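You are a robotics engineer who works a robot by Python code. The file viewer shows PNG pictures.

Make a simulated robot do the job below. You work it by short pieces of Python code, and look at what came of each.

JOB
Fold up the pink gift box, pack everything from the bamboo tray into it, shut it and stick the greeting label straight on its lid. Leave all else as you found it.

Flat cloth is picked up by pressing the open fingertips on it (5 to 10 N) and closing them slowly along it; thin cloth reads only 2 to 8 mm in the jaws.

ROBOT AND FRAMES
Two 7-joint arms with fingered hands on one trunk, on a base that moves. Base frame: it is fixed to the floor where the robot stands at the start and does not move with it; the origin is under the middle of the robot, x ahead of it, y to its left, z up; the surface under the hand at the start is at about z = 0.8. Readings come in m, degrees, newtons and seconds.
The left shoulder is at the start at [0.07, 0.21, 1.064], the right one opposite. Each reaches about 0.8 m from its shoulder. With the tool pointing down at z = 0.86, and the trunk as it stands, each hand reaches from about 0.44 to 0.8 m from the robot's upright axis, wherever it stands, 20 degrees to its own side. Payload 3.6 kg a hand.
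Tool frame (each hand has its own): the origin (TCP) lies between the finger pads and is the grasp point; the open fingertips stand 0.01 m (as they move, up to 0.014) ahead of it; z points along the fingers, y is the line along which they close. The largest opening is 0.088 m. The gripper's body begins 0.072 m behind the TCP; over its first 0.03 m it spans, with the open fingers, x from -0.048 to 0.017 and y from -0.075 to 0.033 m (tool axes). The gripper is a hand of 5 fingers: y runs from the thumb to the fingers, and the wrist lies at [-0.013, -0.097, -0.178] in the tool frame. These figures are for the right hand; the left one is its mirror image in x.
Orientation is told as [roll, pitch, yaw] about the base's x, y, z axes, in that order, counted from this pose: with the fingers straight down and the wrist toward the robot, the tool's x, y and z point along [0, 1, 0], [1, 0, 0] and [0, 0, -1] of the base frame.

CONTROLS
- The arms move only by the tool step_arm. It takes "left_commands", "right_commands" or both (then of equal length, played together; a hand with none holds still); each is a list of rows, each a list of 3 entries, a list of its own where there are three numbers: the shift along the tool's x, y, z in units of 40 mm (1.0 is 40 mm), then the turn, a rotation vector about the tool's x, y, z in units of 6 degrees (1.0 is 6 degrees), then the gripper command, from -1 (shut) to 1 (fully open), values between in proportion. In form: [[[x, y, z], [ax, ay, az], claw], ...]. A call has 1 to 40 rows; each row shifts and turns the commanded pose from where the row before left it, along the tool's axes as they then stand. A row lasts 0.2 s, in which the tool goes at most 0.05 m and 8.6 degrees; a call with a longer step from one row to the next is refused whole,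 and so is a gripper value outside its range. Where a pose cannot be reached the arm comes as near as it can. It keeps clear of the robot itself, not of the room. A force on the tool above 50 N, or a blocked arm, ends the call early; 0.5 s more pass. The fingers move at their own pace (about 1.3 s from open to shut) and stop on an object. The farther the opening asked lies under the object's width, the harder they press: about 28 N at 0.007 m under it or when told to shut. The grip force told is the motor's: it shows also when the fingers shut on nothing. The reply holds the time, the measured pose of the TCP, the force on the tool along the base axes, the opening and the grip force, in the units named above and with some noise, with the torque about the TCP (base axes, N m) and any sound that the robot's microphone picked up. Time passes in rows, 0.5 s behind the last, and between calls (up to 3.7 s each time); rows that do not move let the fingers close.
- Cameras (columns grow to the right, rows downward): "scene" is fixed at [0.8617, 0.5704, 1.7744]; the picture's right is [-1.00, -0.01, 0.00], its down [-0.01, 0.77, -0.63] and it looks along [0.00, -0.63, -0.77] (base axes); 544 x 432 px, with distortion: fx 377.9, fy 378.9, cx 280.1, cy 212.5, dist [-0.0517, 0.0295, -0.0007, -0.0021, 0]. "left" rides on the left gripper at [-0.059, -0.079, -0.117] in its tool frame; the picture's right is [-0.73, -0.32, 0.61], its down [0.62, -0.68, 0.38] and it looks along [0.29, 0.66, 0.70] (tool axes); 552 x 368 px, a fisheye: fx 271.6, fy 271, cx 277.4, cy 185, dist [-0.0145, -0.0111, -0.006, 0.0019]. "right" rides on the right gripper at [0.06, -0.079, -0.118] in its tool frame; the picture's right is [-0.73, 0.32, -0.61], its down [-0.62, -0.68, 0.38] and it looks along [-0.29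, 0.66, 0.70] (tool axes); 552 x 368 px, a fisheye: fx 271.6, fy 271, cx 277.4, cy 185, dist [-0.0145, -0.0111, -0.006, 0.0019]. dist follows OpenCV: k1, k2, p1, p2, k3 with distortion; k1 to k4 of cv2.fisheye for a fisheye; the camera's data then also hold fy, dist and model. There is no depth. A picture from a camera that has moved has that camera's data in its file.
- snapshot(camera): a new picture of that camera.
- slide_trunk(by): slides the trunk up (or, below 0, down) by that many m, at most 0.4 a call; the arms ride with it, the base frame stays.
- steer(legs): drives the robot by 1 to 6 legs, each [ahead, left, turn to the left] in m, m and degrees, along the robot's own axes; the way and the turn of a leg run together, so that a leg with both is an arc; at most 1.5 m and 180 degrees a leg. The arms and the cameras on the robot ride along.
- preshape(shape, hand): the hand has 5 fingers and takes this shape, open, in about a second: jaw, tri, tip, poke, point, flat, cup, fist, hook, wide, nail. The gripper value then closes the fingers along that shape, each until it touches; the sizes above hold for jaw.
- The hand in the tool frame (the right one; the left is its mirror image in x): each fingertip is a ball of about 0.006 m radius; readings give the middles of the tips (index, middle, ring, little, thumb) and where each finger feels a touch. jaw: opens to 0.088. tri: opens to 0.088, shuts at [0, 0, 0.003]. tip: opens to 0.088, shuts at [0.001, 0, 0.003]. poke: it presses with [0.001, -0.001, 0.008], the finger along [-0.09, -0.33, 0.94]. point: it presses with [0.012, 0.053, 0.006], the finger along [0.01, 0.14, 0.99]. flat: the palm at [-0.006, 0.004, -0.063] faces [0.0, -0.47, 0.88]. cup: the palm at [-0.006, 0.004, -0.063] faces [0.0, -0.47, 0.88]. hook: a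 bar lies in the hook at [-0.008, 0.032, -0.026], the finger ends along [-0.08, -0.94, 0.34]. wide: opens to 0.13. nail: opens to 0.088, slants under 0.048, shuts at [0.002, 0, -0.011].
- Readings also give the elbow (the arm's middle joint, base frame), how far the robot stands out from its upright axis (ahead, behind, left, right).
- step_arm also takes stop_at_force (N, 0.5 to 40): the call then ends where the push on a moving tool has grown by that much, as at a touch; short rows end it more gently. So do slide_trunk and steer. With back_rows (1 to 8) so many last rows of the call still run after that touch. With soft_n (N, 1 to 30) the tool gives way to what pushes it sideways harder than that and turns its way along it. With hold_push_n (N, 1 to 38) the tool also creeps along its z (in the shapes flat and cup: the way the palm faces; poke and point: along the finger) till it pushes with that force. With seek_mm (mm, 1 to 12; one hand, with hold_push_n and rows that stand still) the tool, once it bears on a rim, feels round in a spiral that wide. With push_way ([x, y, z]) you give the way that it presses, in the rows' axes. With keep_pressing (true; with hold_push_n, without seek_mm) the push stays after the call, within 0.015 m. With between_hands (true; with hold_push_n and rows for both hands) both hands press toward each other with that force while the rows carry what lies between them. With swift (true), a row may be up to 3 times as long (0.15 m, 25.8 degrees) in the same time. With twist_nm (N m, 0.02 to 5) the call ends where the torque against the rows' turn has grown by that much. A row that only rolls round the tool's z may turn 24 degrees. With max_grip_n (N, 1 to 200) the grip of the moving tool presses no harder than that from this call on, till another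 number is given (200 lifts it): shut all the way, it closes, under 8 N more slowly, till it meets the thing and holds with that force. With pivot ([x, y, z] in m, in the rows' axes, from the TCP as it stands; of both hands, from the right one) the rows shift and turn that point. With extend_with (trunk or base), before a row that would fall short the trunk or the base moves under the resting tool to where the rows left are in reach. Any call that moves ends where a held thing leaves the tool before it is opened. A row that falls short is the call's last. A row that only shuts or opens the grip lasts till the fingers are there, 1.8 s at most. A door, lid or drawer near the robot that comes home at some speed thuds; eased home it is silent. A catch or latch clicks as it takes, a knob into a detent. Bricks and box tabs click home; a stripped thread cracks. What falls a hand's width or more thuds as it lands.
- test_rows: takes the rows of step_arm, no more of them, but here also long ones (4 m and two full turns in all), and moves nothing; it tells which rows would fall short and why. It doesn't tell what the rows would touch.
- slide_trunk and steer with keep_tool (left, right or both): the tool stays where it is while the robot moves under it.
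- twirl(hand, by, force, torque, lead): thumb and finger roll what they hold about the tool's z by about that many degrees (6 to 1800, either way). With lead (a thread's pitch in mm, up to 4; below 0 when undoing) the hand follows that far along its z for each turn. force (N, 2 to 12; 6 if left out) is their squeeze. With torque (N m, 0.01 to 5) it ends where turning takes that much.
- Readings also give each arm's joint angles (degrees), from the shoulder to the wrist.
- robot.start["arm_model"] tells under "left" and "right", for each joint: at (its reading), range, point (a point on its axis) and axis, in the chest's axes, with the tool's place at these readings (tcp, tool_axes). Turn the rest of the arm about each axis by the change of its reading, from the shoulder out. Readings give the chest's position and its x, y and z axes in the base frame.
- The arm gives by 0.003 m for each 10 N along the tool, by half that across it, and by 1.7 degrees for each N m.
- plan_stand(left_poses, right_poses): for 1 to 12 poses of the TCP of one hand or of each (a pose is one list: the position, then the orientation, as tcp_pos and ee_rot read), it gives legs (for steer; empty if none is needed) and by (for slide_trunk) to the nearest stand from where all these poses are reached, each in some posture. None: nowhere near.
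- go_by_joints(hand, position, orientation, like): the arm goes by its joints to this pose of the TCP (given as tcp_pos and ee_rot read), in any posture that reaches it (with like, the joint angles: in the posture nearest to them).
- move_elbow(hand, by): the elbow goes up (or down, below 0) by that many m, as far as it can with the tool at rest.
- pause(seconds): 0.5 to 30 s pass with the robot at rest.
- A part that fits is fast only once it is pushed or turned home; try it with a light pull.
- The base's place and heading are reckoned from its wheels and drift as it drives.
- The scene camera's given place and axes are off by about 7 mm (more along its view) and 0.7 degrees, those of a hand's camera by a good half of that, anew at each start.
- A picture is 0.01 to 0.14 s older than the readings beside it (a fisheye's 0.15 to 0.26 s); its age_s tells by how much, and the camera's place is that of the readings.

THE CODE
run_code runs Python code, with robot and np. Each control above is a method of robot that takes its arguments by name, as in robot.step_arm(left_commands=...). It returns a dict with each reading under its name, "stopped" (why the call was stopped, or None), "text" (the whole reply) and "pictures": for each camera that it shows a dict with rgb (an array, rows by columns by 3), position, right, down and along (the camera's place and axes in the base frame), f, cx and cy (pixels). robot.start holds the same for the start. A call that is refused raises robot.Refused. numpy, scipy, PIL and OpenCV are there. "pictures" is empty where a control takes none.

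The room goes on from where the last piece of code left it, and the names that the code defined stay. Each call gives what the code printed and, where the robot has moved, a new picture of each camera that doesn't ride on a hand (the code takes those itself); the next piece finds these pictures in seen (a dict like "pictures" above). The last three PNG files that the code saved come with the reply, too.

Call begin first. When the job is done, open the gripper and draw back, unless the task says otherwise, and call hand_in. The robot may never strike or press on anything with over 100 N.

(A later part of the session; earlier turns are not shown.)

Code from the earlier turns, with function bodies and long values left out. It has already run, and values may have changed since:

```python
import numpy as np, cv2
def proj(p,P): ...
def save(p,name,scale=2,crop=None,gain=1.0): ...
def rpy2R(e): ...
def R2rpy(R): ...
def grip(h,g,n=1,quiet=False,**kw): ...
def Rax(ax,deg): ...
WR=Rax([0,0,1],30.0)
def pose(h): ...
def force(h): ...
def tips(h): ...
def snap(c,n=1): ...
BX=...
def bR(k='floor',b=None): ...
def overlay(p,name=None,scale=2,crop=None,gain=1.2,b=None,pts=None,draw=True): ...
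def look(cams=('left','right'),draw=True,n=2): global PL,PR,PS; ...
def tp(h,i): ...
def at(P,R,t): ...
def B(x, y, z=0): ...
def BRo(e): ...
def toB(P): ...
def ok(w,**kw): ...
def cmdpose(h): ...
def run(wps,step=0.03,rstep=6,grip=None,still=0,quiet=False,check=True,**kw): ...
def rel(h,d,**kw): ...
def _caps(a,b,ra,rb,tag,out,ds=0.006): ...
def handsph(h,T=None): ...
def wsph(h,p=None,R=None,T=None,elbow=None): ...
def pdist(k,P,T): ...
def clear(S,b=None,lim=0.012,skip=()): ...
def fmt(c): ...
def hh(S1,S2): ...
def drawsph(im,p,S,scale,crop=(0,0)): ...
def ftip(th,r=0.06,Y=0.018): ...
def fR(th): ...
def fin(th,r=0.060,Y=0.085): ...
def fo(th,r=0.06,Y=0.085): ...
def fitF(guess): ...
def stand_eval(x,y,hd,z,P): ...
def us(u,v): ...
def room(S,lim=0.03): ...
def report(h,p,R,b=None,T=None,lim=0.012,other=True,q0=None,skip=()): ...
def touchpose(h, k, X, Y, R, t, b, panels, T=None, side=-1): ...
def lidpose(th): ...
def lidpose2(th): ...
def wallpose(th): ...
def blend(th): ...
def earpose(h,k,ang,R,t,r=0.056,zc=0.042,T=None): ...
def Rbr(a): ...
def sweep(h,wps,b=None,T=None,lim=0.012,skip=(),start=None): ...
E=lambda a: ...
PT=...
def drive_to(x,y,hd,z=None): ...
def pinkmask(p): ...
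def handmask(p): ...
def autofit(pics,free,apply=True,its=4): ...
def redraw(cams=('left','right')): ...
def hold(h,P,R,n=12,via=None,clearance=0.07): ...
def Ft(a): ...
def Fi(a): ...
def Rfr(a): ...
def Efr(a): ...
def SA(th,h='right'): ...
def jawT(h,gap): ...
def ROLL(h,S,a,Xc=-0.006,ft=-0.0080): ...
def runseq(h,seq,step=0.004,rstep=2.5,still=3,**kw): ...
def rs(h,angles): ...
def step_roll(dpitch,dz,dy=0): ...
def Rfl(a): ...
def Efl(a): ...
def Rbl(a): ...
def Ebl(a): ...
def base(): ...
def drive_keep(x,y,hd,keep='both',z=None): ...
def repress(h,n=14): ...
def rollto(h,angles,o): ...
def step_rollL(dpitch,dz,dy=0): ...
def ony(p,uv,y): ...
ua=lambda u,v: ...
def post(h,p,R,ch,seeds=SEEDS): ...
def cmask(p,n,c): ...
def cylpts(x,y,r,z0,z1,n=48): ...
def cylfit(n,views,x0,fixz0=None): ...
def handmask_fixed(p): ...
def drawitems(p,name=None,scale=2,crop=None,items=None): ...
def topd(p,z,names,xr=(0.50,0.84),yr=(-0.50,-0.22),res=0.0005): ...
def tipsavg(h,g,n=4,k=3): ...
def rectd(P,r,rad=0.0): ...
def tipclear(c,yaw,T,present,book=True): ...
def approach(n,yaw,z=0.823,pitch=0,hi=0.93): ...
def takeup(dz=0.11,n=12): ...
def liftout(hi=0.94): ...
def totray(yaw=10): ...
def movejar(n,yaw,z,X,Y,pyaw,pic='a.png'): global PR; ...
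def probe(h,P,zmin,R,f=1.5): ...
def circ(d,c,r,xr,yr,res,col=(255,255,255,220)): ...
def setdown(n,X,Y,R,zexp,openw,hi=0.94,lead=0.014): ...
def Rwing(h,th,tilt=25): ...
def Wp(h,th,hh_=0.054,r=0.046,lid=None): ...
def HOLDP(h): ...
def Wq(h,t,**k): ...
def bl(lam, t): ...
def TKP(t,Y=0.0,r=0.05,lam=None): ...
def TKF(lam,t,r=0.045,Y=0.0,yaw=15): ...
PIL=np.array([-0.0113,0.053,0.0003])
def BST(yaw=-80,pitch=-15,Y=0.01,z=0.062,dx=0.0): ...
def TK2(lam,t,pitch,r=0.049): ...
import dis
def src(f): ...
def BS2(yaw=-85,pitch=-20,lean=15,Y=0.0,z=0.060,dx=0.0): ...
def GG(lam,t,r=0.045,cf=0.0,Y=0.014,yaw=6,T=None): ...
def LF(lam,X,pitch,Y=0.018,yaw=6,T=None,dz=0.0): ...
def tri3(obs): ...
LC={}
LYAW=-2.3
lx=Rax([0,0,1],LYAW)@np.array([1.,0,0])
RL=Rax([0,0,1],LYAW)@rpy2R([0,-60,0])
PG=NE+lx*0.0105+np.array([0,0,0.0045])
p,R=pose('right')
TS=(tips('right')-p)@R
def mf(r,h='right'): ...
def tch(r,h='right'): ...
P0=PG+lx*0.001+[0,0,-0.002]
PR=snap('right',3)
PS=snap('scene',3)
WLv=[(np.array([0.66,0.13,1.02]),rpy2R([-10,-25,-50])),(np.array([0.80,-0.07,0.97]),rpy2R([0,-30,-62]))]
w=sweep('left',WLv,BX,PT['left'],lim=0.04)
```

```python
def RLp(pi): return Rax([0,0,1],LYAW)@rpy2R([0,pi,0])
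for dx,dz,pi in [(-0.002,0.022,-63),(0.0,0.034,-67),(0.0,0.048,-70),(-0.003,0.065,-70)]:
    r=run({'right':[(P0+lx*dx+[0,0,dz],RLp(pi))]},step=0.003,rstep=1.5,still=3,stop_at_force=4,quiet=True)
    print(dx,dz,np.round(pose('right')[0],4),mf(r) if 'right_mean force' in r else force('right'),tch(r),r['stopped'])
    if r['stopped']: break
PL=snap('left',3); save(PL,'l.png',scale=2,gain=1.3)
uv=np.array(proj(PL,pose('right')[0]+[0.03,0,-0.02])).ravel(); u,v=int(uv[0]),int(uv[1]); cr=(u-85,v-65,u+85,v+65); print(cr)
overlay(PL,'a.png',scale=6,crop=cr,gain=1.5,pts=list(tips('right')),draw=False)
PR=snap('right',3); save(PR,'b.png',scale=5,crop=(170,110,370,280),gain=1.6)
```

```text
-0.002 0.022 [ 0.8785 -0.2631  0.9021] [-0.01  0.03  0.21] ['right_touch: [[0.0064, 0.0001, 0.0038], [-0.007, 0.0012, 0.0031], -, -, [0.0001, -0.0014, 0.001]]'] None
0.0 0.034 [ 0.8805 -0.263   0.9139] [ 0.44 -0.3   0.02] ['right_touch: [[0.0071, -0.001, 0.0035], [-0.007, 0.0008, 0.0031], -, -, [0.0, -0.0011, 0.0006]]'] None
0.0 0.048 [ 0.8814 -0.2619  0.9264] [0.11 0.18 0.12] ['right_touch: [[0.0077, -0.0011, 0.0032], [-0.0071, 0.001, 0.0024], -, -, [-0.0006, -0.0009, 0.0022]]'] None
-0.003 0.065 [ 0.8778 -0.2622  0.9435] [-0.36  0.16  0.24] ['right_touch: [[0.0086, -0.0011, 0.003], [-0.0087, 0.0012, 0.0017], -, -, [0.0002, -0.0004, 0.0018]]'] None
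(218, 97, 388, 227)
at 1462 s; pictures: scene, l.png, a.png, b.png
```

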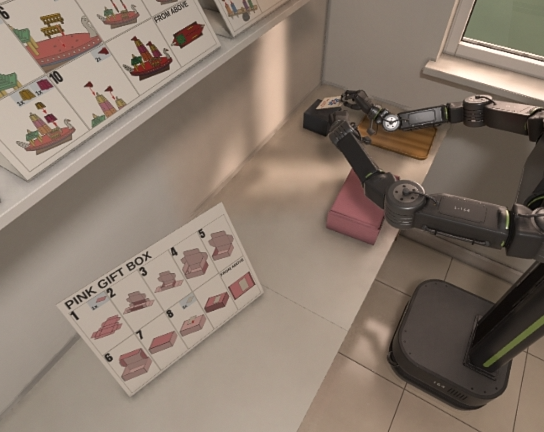

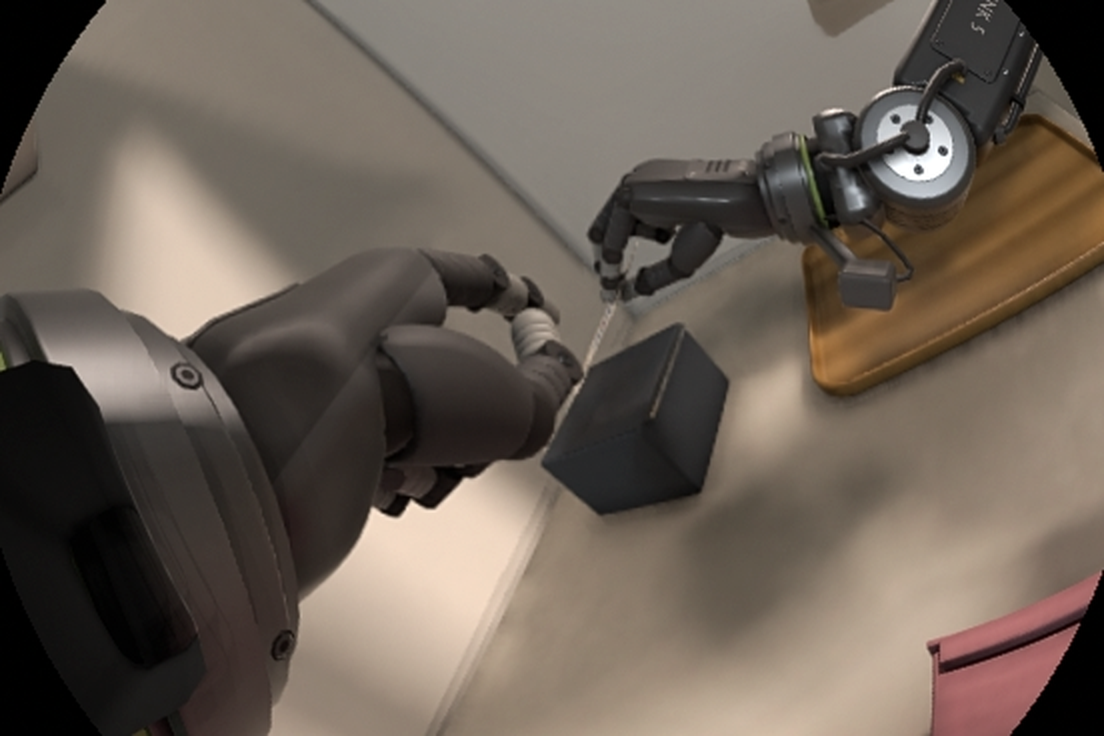

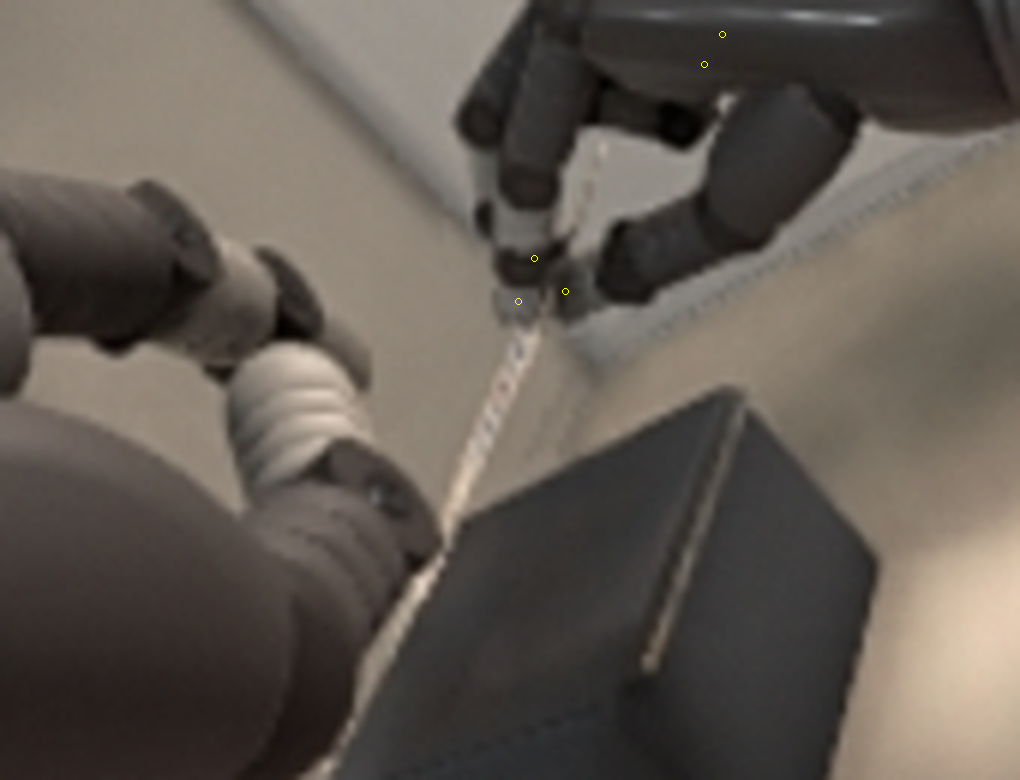

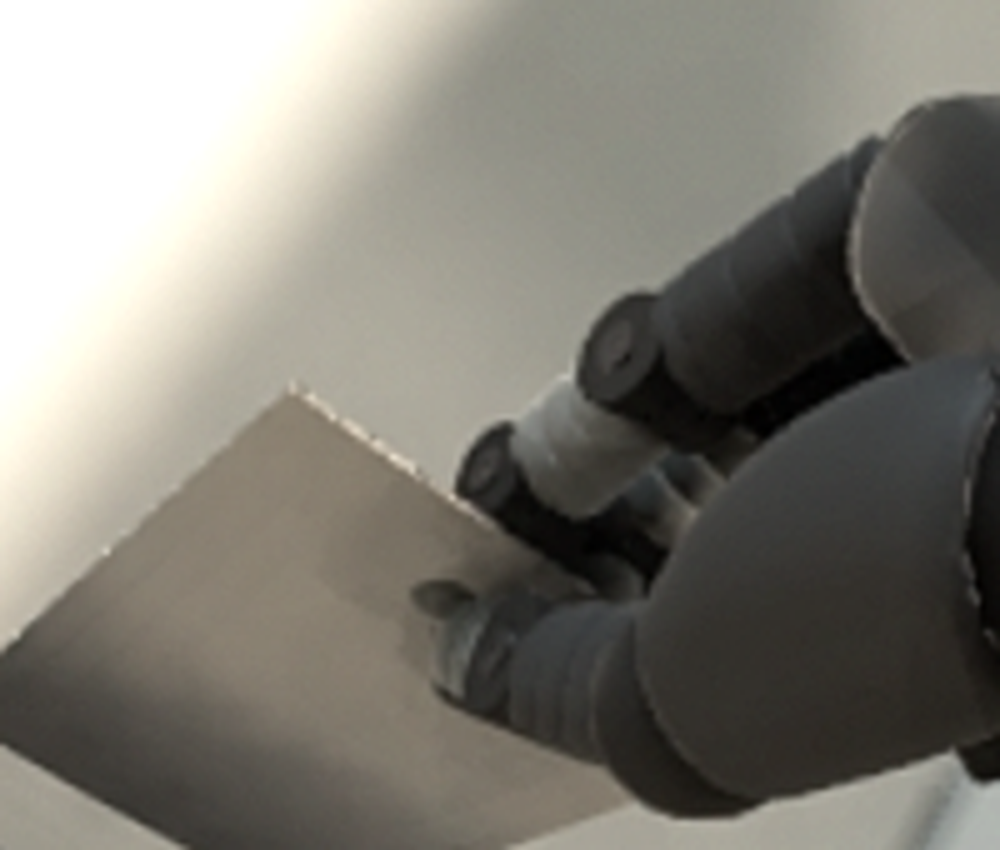

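```python
save(PR,'b.png',scale=4,crop=(130,140,370,360),gain=1.5)
PS=snap('scene',3); save(PS,'s.png',scale=10,crop=(290,75,390,140),gain=1.2)
```

```text
at 1462 s; pictures: b.png, s.png
```

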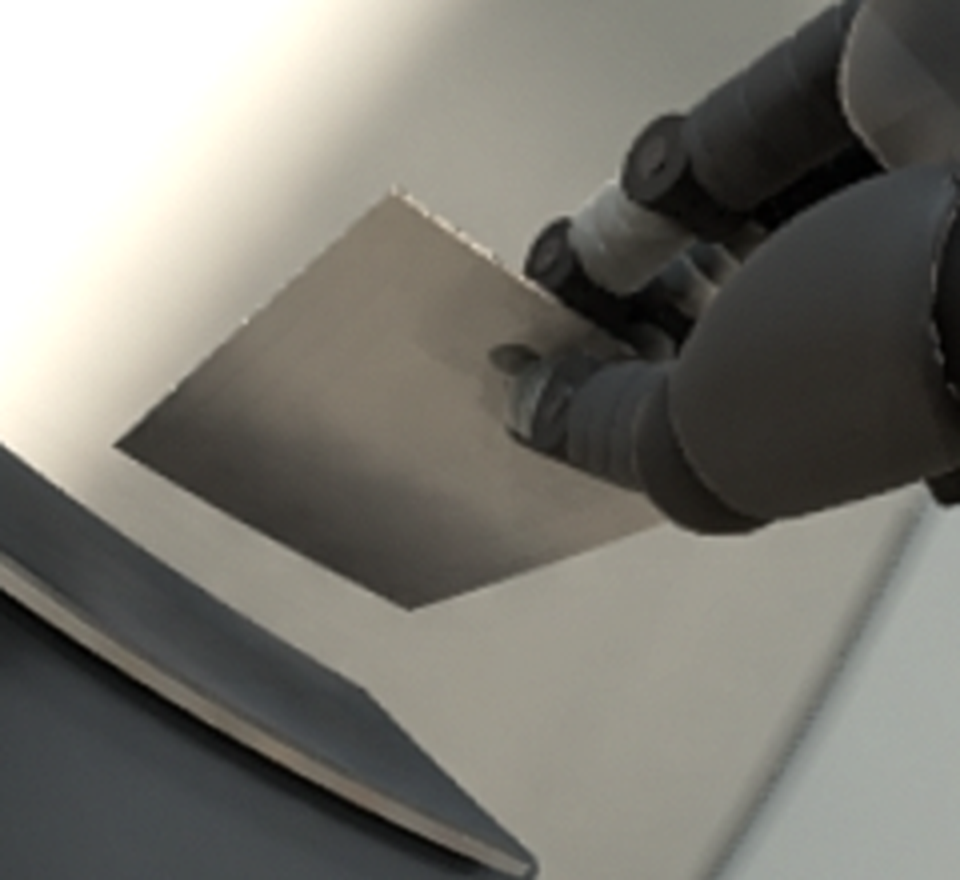

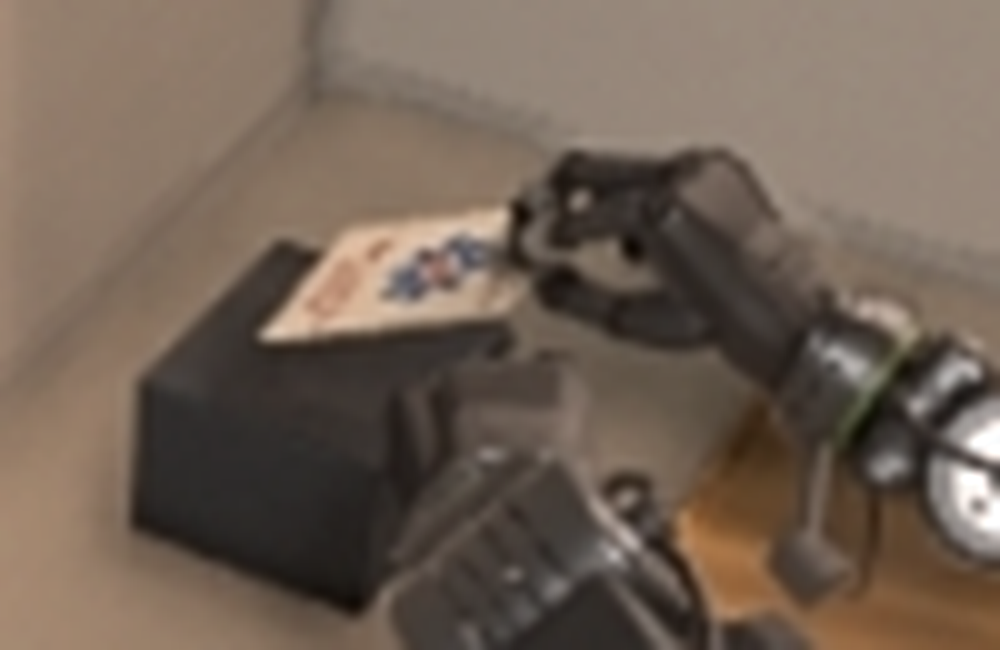

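```python
from scipy.optimize import least_squares
from scipy.spatial.transform import Rotation as Rot
from scipy import ndimage as ndi
LL,LW=0.114,0.0755
LCN=np.array([[LL/2,LW/2,0],[LL/2,-LW/2,0],[-LL/2,-LW/2,0],[-LL/2,LW/2,0]])  # FL FR NR NL
def cuv(u,v,cr,s): return np.array([cr[0]+(u+0.5)/s-0.5,cr[1]+(v+0.5)/s-0.5])
def pj(p,P): return np.array(proj(p,np.array(P))).reshape(-1,2)
def lfit(obs,c0,R0,plane=None):
    def res(x):
        R=Rot.from_rotvec(x[3:]).as_matrix()@R0; c=c0+x[:3]; o=[]
        for p,k,uv in obs:
            if isinstance(k,int): o+=list(pj(p,c+R@LCN[k])[0]-uv)
            else:
                P=np.array([c+R@(LCN[k[0]]*(1-s)+LCN[k[1]]*s) for s in np.linspace(0,1,41)]); U=pj(p,P); i=min(np.argmin(np.linalg.norm(U-uv,axis=1)),39); d=U[i+1]-U[i]; d/=np.linalg.norm(d); o.append(d[0]*(uv-U[i])[1]-d[1]*(uv-U[i])[0])
        if plane is not None: o.append((plane-c)@R[:,2]*500)
        return np.array(o)
    s=least_squares(res,np.zeros(6),x_scale=[.01]*3+[.1]*3); R=Rot.from_rotvec(s.x[3:]).as_matrix()@R0
    return c0+s.x[:3],R,np.round(s.fun,2)
def ldesc(c,R):
    print('centre',np.round(c,4),'yaw(long) %.2f yaw(short) %.2f down %.1f roll %.1f'%(np.degrees(np.arctan2(R[1,0],R[0,0])),np.degrees(np.arctan2(-R[0,1],R[1,1])),-np.degrees(np.arcsin(R[2,0])),np.degrees(np.arcsin(R[2,1]))))
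cr=(130,140,370,360)
obs=[(PR,3,cuv(394,186,cr,4)),(PR,0,cuv(112,445,cr,4)),(PR,1,cuv(411,611,cr,4)),(PR,(1,2),cuv(665,522,cr,4)),(PR,(3,2),cuv(520,273,cr,4))]
p,R=pose('right'); R0=np.c_[R[:,2],R[:,0],R[:,1]]; c0=p+R[:,2]*0.047
c,RLb,e=lfit(obs,c0,R0,plane=p+R@np.array([0,0,0.002])); print(e); ldesc(c,RLb)
LT=(R.T@(c-p),R.T@RLb); print(np.round(LT[0],4)); print(np.round(LT[1],3)); print('pinch in label',np.round(RLb.T@(p+R@np.array([0,0,0.002])-c),4))
print(np.round(c+LCN@RLb.T,4))
```

```text
[-0.03 -0.1   0.03  0.17 -0.09 -0.24 -0.21 -0.01 -0.15]
centre [ 0.9162 -0.2639  0.9247] yaw(long) -3.07 yaw(short) -0.33 down 26.7 roll -5.4
[ 0.     -0.0044  0.0425]
[[-0.008  0.995  0.099]
 [-0.114 -0.099  0.989]
 [ 0.993 -0.003  0.114]]
pinch in label [-0.0407 -0.0003 -0.0003]
[[ 0.9672 -0.2291  0.8955]
 [ 0.9668 -0.3042  0.9027]
 [ 0.8651 -0.2988  0.9539]
 [ 0.8655 -0.2236  0.9468]]
at 1462 s; pictures: none, as the robot has not moved
```

```python
WLv=[(np.array([0.74,0.08,1.01]),rpy2R([0,-25,-60])),(np.array([0.69,0.24,0.99]),rpy2R([0,-20,-66]))]
w=sweep('left',WLv,BX,PT['left'],lim=0.04)
if min(list(w.values())+[1])>0.02: run({'left':WLv},step=0.035)
def hand_for_label(c,Rl,LT_=None):
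    LT_=LT_ or LT
    R=Rl@LT_[1].T; return c-R@LT_[0],R
ZL=0.0805
def lab_pose(ang,h=0.0,X=0.0,Y=-0.018,dyaw=0.0):
    Rb=Rax([0,0,1],dyaw)@bR(); Rl=Rb@Rax([0,1,0],ang); far=B(X,Y,ZL+h)+Rb[:,0]*LL/2
    return far-Rl[:,0]*LL/2,Rl
for ang,h in [(27,0.05),(27,0.01),(27,0),(20,0.01),(20,0),(15,0)]:
    p,R=hand_for_label(*lab_pose(ang,h)); print(ang,h,np.round(p,3),np.round(R2rpy(R),1),end=' '); report('right',p,R,BX,TS,lim=0.03)
WR_=[(np.array([0.85,-0.25,0.985]),RLp(-70)),(np.array([0.72,-0.10,0.99]),RLp(-70)),hand_for_label(*lab_pose(27,0.05))]
w=sweep('right',WR_,BX,TS,lim=0.04); print(ok({'right':WR_}))
```

```text
sweep ik -108 | tuck/arm:-44 lid/arm:-44 Ir/arm:-44 Wr/arm:-44 Sr/arm:-43 Tr/arm:-43 F/arm:-43 Fr/arm:-42 Fl/arm:-42 Wl/arm:-41 Sl/arm:-41 Br/arm:-41 table/wrist:-41 table/arm:-41 Il/arm:-40 Il/wrist:-40 Br/wrist:-39 Sr/wrist:-38 Fl/wrist:-38 Ir/wrist:-37 Wr/wrist:-37 Sl/wrist:-36 Wl/wrist:-36 Bl/wrist:-35 lid/wrist:-34 B/wrist:-34 floor/arm:-32 floor/wrist:-32 Tl/wrist:-25 Tr/wrist:-19 Il/camera:-18 lid/camera:-18 Ir/camera:-17 Bl/arm:-17 Wl/camera:-17 Sr/camera:-16 Wr/camera:-16 Fl/camera:-14 Br/camera:-14 Sl/camera:-14 B/arm:-10 Tl/camera:-9 Tl/palm:-6 Sl/palm:-6 Il/palm:-5 lid/palm:-4 Bl/camera:-4 Wl/palm:-3 Bl/palm:-1 B/camera:3 Fr/wrist:8 B/palm:9 Tl/arm:9 Sr/palm:14 table/camera:14 Tr/camera:14 Wr/palm:15 Br/palm:15 Tr/palm:16 Ir/palm:16 tuck/wrist:16 F/wrist:19 floor/camera:20 Sl/thumb:23 Tl/thumb:23 Il/thumb:23 lid/thumb:24 Wl/thumb:24 Bl/thumb:27 B/thumb:30 Fr/camera:32 Sl/little:35 B/little:36 Sr/thumb:36 Tl/little:36 lid/little:37 Il/little:37 Wr/thumb:37 Bl/little:37 Br/thumb:38 Wl/little:38 Tr/thumb:38 Ir/thumb:38 tuck/camera:38 Fl/palm:39 | palm-middle:136
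27 0.05 [0.603 0.06  0.975] [111.2  -0.3  72.4] ik  25 |  | thumb-arm:-32
27 0.01 [0.603 0.06  0.935] [111.2  -0.3  72.4] ik  25 | F/thumb:28 tuck/thumb:28 lid/thumb:28 | index-arm:-42
27 0 [0.603 0.06  0.925] [111.2  -0.3  72.4] ik  25 | F/thumb:18 tuck/thumb:18 lid/thumb:18 | index-arm:-39
20 0.01 [0.598 0.059 0.924] [104.7  -2.9  72.6] ik  24 | F/thumb:11 tuck/thumb:12 lid/thumb:12 | index-arm:-34
20 0 [0.598 0.059 0.914] [104.7  -2.9  72.6] ik  23 | F/thumb:1 tuck/thumb:3 lid/thumb:3 | middle-arm:-30
15 0 [0.595 0.059 0.906] [100.1  -4.8  72.9] ik  21 | F/thumb:-8 tuck/thumb:-7 lid/thumb:-7 lid/middle:23 lid/index:24 F/ring:25 F/little:26 tuck/ring:27 lid/ring:27 tuck/little:29 lid/little:29 | middle-arm:-22
sweep ik -248 | table/wrist:-55 table/arm:-55 F/arm:-43 floor/arm:-43 Fr/arm:-42 Ir/arm:-41 Sr/arm:-41 holder/arm:-41 floor/wrist:-40 holder/wrist:-40 Br/wrist:-39 B/wrist:-39 Sr/wrist:-37 F/wrist:-37 tuck/arm:-36 tuck/wrist:-36 Wr/arm:-36 Br/arm:-36 Ir/wrist:-35 lid/wrist:-32 Wr/wrist:-31 B/arm:-26 tuck/camera:-19 F/camera:-17 lid/palm:-17 Ir/palm:-17 Tr/palm:-17 Wr/palm:-14 Sr/palm:-14 B/camera:-12 Tr/wrist:-12 Br/palm:-11 lid/camera:-10 B/palm:-7 tuck/palm:12 Fr/wrist:13 floor/camera:14 F/palm:15 Ir/camera:16 Br/camera:16 tray/arm:17 table/camera:17 Sr/camera:17 Tr/arm:17 lid/thumb:18 Wr/thumb:18 Tr/thumb:18 Ir/thumb:18 Sr/thumb:19 B/thumb:20 lid/arm:22 Fr/palm:22 Br/thumb:22 Wr/camera:27 Sr/little:27 Tr/little:27 Ir/little:28 lid/little:29 Wr/little:29 Br/little:31 B/little:32 | arm-arm:-70
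NOT IN REACH: ['right hand would fall short: row 4, 5, 6, 7, 8, 9, 10, 12, 13, 14, 15, 16, 17, 18, 19, 20, 21, 22, 23, 24, 25, 26, 27, 33, 34, 35, 36, 37, 38, 39, 40 (row 4: joint 7 at its end (1 is at the shoulder); short by 0.016 m and 0.0 degrees; no clear posture reaches the last pose from here; with extend_with the robot looks for a place from which the rows are in reach)']
False
at 1462 s; pictures: scene
```

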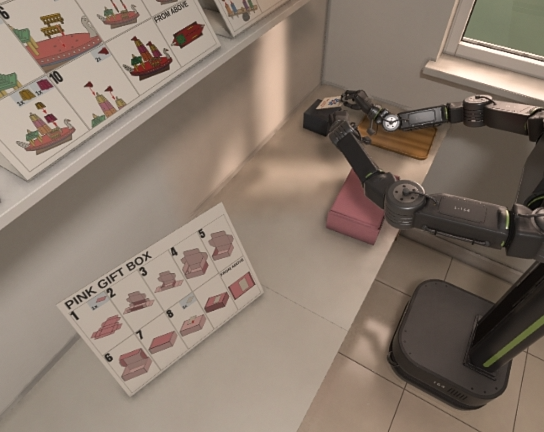

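```python
import types
def gnames(co):
    s=set(i.argval for i in dis.get_instructions(co) if i.opname=='LOAD_GLOBAL')
    for k in co.co_consts:
        if isinstance(k,types.CodeType): s|=gnames(k)
    return s
mine={'R0','c0','C','W','P','S','e','d','c','T30','TS','LT','LL','LW','LV','LC','NE','PG','P0','RL','ex','ey','mid','pre','cr','obs','pl','w','mf','tch','pj','cuv','TJ','GG','LF','BS2','WL','WLb','WLv','WR_','VW','TRIS','lx','ly','X','b0','pB','RB','o','m','u','v','uv','pts','ims','src','ZL','LCN','RLb','RLp','PBOX','Ppick','Rp','Pplace','Rpl','tri3','lfit','ldesc','Rot','ndi','dis','glob','os','w_','h_','b','p','R','r','t','l','k','i','n','f','x','y','z','hd','pi','lam','Y','yaw','pitch','lean','dx','dz','ang','h','pc','Rc','p_','R_','wp','im','Image','brentq','least_squares','LYAW'}
for n_,f_ in list(globals().items()):
    if isinstance(f_,types.FunctionType) and f_.__globals__ is globals():
        s_=gnames(f_.__code__)&mine
        if s_: print(n_,s_)
```

```text
save {'Image'}
planeview {'Image'}
rpy2R {'Rot', 'R0'}
R2rpy {'Rot', 'R0'}
sp {'S'}
interp {'Rot'}
nsteps {'Rot'}
torows {'Rot'}
Rax {'Rot'}
sheet {'Image'}
corr {'Rot'}
frames {'Rot'}
overlay {'Image'}
fit {'least_squares'}
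ik {'Rot'}
pulltraj {'RL'}
cmdpose {'Rot'}
pinkmask {'ndi'}
autofit {'ndi', 'least_squares'}
cmask {'ndi'}
cylfit {'least_squares'}
GG {'TJ', 'brentq'}
LF {'TJ'}
RLp {'LYAW'}
lfit {'Rot', 'least_squares', 'pj', 'LCN'}
hand_for_label {'LT'}
lab_pose {'ZL', 'LL'}
gnames {'dis'}
at 1462 s; pictures: none, as the robot has not moved
```

```python
R0=np.array([[0.,1,0],[1,0,0],[0,0,-1]])
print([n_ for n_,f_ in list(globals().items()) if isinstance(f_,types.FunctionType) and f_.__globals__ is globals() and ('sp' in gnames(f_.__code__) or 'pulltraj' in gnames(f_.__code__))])
print(np.round(R2rpy(pose('right')[1]),1),np.round(R2rpy(pose('left')[1]),1),np.round(pose('right')[1],3)); print(np.round(R2rpy(cmdpose('right')[1]),1),np.round(R2rpy(cmdpose('left')[1]),1))
WLv=[(np.array([0.74,0.08,1.01]),rpy2R([0,-25,-60])),(np.array([0.69,0.24,0.99]),rpy2R([0,-20,-66]))]
w=sweep('left',WLv,BX,PT['left'],lim=0.04)
for ang,h in [(27,0.05),(27,0.01),(27,0),(20,0.01),(20,0),(15,0)]:
    p,R=hand_for_label(*lab_pose(ang,h)); print(ang,h,np.round(p,3),np.round(R2rpy(R),1),end=' '); report('right',p,R,BX,TS,lim=0.03,other=False)
```

```text
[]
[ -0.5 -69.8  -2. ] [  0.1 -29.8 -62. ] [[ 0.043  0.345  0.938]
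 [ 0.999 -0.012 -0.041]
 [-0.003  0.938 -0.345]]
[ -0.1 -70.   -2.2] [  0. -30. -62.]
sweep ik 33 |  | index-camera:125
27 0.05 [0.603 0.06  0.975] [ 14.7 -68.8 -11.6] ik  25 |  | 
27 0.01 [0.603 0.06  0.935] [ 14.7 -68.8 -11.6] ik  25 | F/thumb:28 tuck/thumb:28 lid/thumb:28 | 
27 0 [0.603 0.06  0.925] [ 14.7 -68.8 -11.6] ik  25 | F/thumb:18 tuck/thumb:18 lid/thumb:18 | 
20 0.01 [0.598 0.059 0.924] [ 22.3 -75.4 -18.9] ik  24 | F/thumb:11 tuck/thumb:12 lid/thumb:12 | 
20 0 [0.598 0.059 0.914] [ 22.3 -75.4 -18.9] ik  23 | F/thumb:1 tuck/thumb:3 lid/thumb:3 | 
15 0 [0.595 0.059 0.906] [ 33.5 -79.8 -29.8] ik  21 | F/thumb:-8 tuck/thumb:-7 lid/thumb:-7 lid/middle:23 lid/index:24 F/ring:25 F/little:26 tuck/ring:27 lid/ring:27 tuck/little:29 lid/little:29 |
at 1462 s; pictures: scene
```

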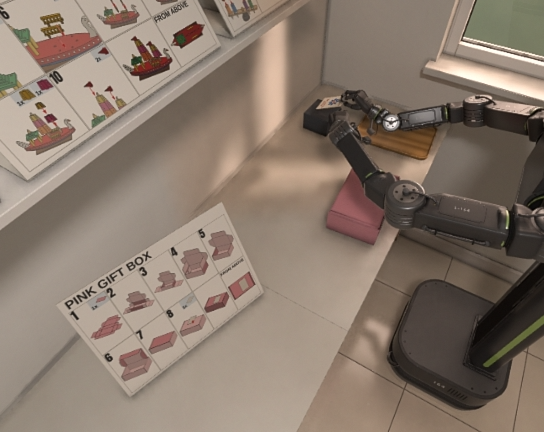

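```python
run({'left':WLv},step=0.035)
WR_=[(np.array([0.85,-0.25,0.985]),RLp(-70)),(np.array([0.72,-0.10,0.99]),RLp(-70)),hand_for_label(*lab_pose(27,0.05))]
w=sweep('right',WR_,BX,TS,lim=0.04)
if min(list(w.values())+[1])>0.015 and ok({'right':WR_}):
    r=run({'right':WR_},step=0.015,still=3)
    look(draw=True,n=3)
```

```text
L [0.6886 0.2402 0.9887] [  0.  -20.  -66.2] F [ 0.  -0.2  0. ] gap 0.0805 gf 0.1 elb [0.36 0.48 1.11]
  * right_touch: [[0.0078, -0.0002, 0.0017], [-0.0085, 0.0007, 0.0015], -, -, [-0.0006, -0.0009, 0.0025]]
sweep ik 25 |  | index-index:144
  R [0.6022 0.0587 0.9742] [ 14.6 -68.6 -11.5] F [ 0.6 -1.   0.1] gap 0.0 gf 10.1 elb [ 0.31 -0.23  0.86]
  * right_mean force: [-0.1, 0.17, 0.07]
  * right_touch: [[0.0062, -0.0008, 0.0028], [-0.0085, 0.0001, 0.0017], -, -, [-0.0006, -0.0009, 0.0017]]
at 1474 s; pictures: scene, s.png, l.png, r.png
```

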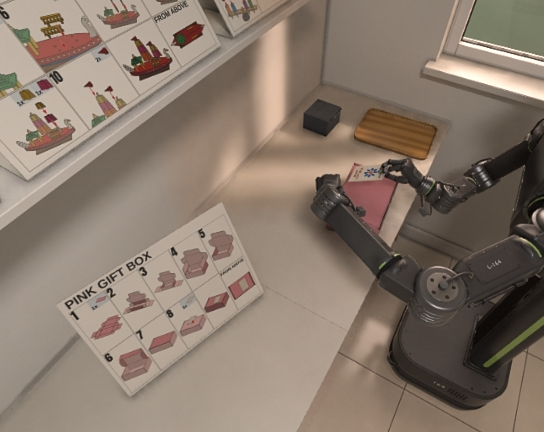

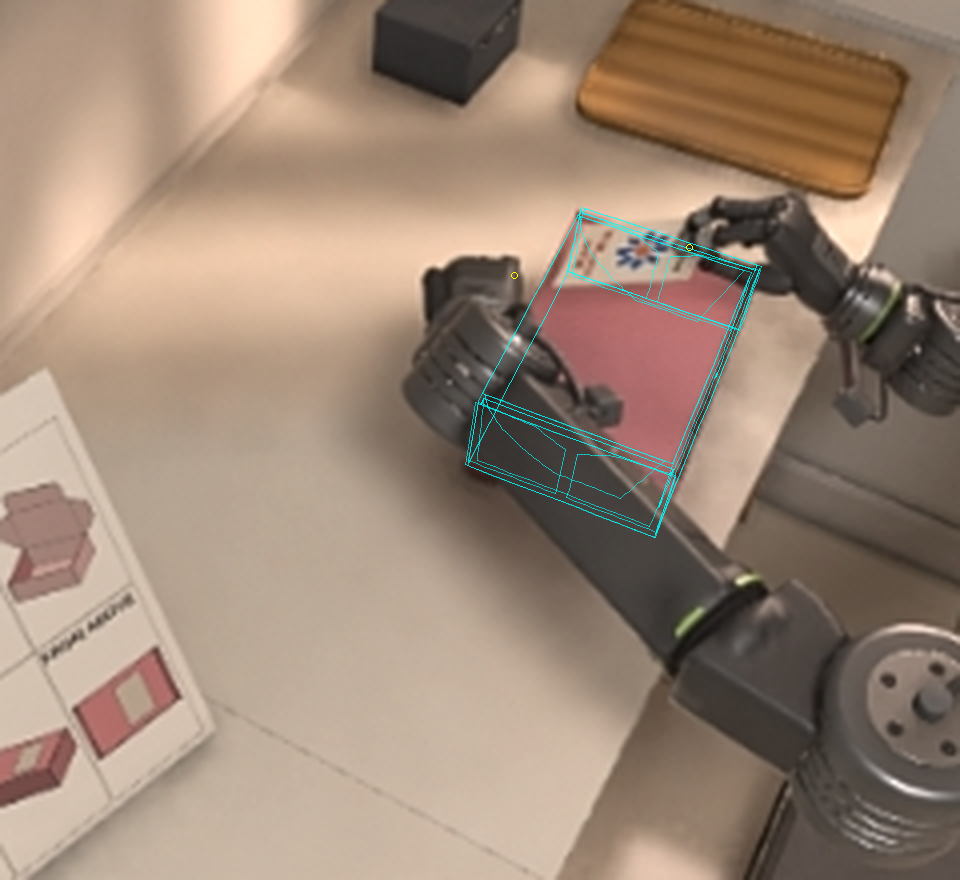

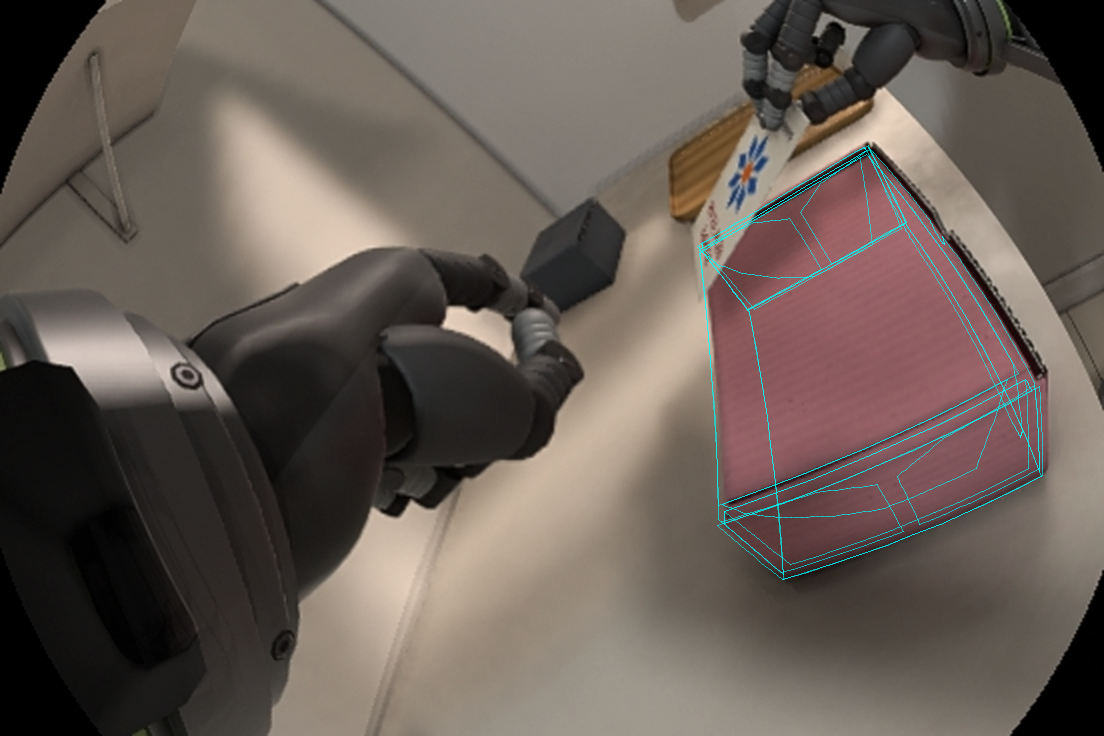

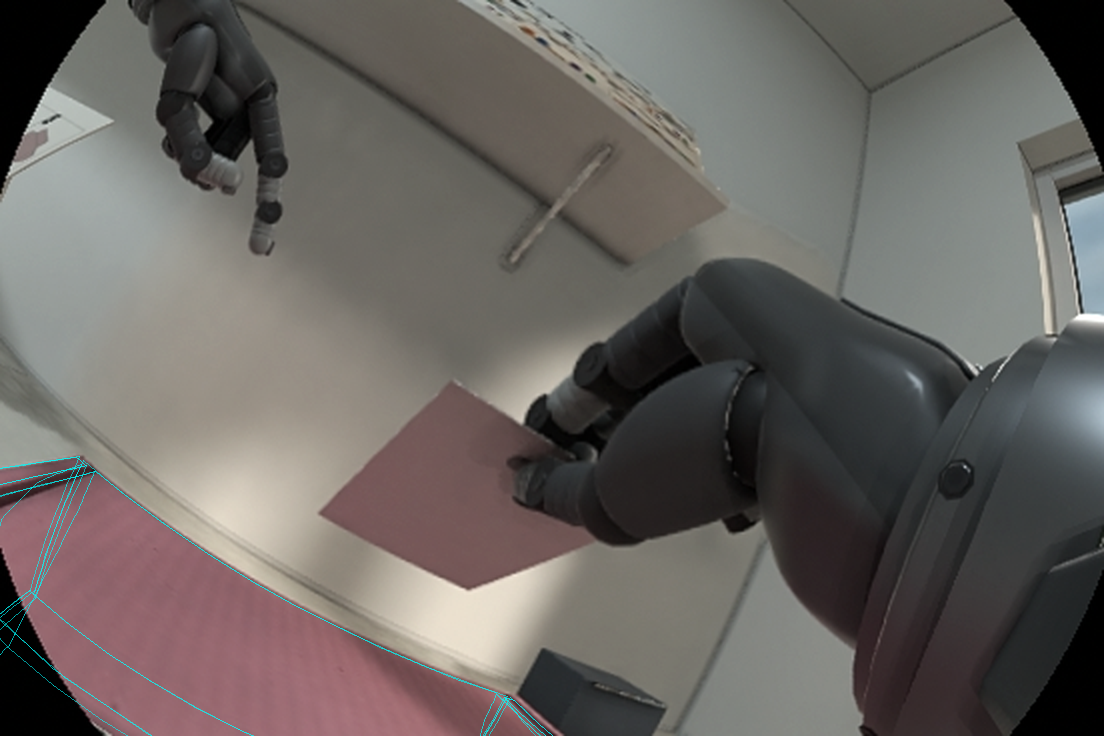

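```python
crR=(140,175,320,305); crL=(325,30,445,165)
save(PR,'a.png',scale=6,crop=crR,gain=1.4)
save(PL,'b.png',scale=7,crop=crL,gain=1.5)
BX['F']=87.5
print(autofit([PL,PR],['x','y','yaw','F']))
overlay(PL,'c.png',scale=4,crop=(330,50,552,300),gain=1.5)
```

```text
{'x': 0.6301, 'y': 0.0807, 'yaw': 4.1, 'F': 90.8} n [179, 79] med 1.03
None
at 1474 s; pictures: a.png, b.png, c.png
```

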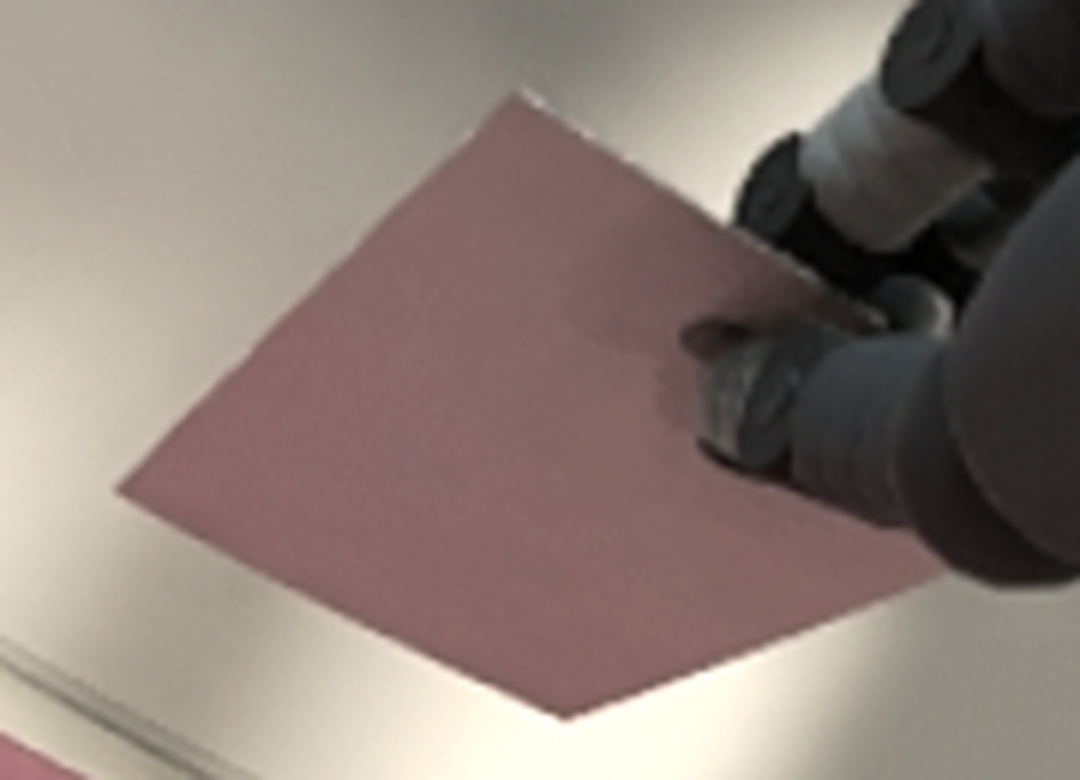

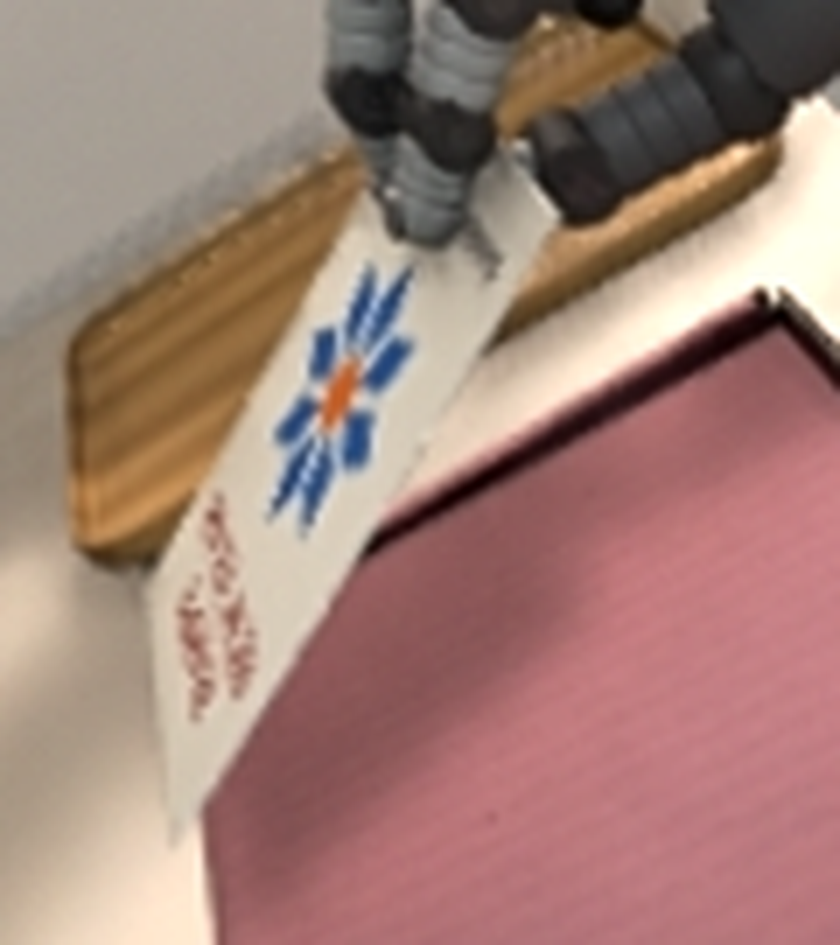

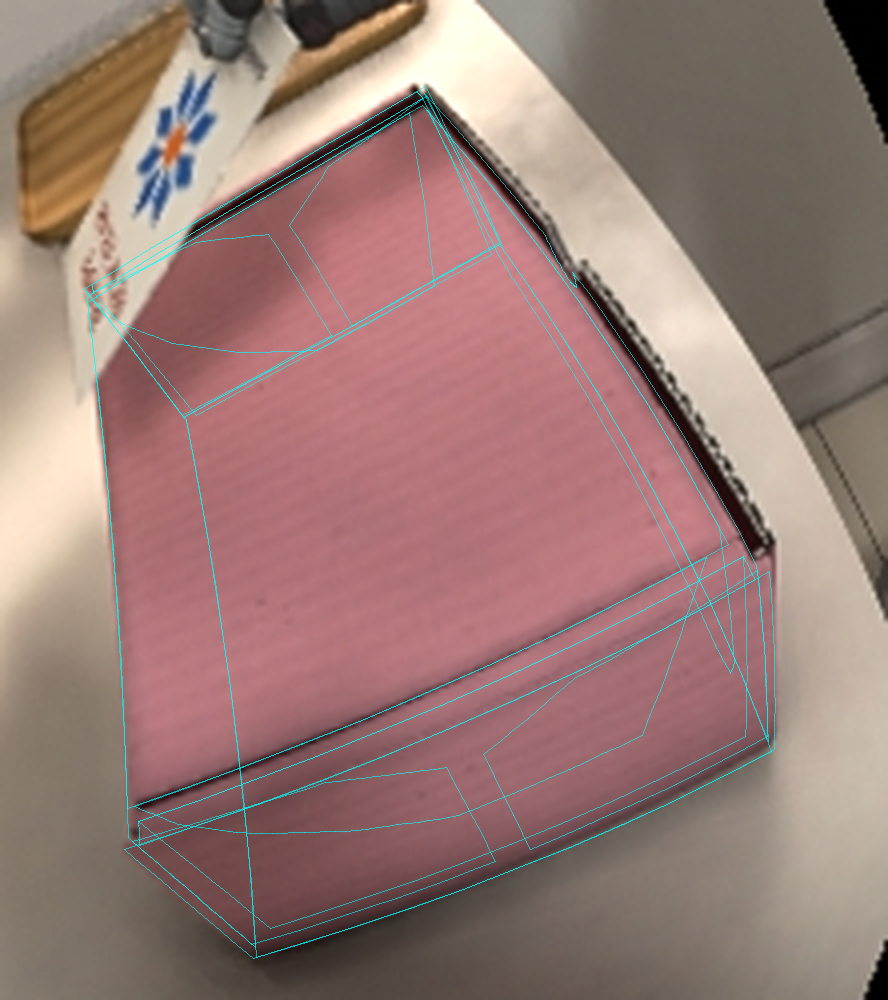

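```python
BX.update(F=87,x=0.6312,y=0.0807,yaw=4.2)
oR=[(PR,3,cuv(519,87,crR,6)),(PR,0,cuv(112,490,crR,6)),(PR,1,cuv(566,723,crR,6)),(PR,(1,2),cuv(945,575,crR,6)),(PR,(3,2),cuv(730,225,crR,6))]
oL=[(PL,0,cuv(173,850,crL,7)),(PL,1,cuv(146,582,crL,7)),(PL,3,cuv(561,213,crL,7)),(PL,(1,2),cuv(360,195,crL,7))]
p,R=pose('right'); ci=p+R@LT[0]; Ri=R@LT[1]; pin=p+R@np.array([0,0,0.002])
for nm,o_,pl_ in [('right',oR,pin),('left',oL,pin),('both',oR+oL,pin)]:
    c,Rl,e=lfit(o_,ci,Ri,plane=pl_); print(nm,e); ldesc(c,Rl); print('  pinch',np.round(Rl.T@(pin-c),4),' far',np.round(toB(c+Rl[:,0]*LL/2),4))
```

```text
right [-0.13  0.06 -0.15  0.04  0.05 -0.17 -0.33  0.15 -0.49]
centre [0.6423 0.0607 0.954 ] yaw(long) 2.95 yaw(short) 3.81 down 28.4 roll -1.6
  pinch [-0.0429  0.0001 -0.001 ]  far [ 0.0598 -0.0218  0.1269]
left [ 0.13 -0.73  0.01  0.53  0.16  0.34 -0.1  -0.9 ]
centre [0.6419 0.0624 0.9544] yaw(long) 1.70 yaw(short) 3.08 down 29.0 roll -2.5
  pinch [-0.0424 -0.0024 -0.0018]  far [ 0.0592 -0.0212  0.1268]
both [-0.4   0.08 -0.27  0.43  0.07 -0.07 -0.12  0.13 -0.11 -1.28 -0.42  0.98  0.09 -0.42 -0.18 -0.53]
centre [0.6423 0.0608 0.9539] yaw(long) 2.86 yaw(short) 3.83 down 28.5 roll -1.8
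  pinch [-0.043   0.     -0.0011]  far [ 0.0597 -0.0219  0.1267]
at 1474 s; pictures: none, as the robot has not moved
```

```python
LT=(R.T@(c-p),R.T@Rl)
def LP(X,Y,h,yaw=-72,pitch=-15): return at(B(X,Y,ZL+0.0062+h),BRo([0,pitch,yaw]),PIL)
tgt=hand_for_label(*lab_pose(26,0.010)); report('right',*tgt,BX,TS,lim=0.03)
r=run({'right':[tgt]},step=0.008,still=2,stop_at_force=3)
WLp=[LP(0.06,0.03,0.07),LP(0.052,0.02,0.04)]
w=sweep('left',WLp+[LP(0.047,-0.018,0.03),LP(0.047,-0.018,0.003)],BX,PT['left'],lim=0.02)
if ok({'left':WLp}):
    run({'left':WLp},step=0.02,still=2)
    look(draw=False,n=3)
```

```text
ik  26 | F/thumb:25 tuck/thumb:26 lid/thumb:26 | index-index:159
  R [0.5978 0.0606 0.9339] [ 21.5 -70.5 -17.5] F [-0.1 -0.  -0.6] gap 0.0 gf 9.5 elb [ 0.3  -0.23  0.85]
  * right_mean force: [-0.27, -0.28, -0.36]
  * right_touch: [[0.006, -0.0017, 0.0034], [-0.0079, -0.0004, 0.0018], -, -, [0.0005, -0.0006, 0.0014]]
sweep ik 31 | lid/index:3 lid/thumb:11 | thumb-index:57
  L [0.672  0.1565 0.9141] [  0.1 -15.3 -67.6] F [-0.5 -0.6 -0.1] gap 0.0805 gf 0.0 elb [0.39 0.46 1.1 ]
  * left_mean force: [-0.25, -0.11, -0.37]
  * right_touch: [[0.0062, -0.0027, 0.0036], [-0.0074, 0.0005, 0.003], -, -, [-0.0004, -0.0012, 0.0017]]
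at 1478 s; pictures: scene, s.png, l.png, r.png
```

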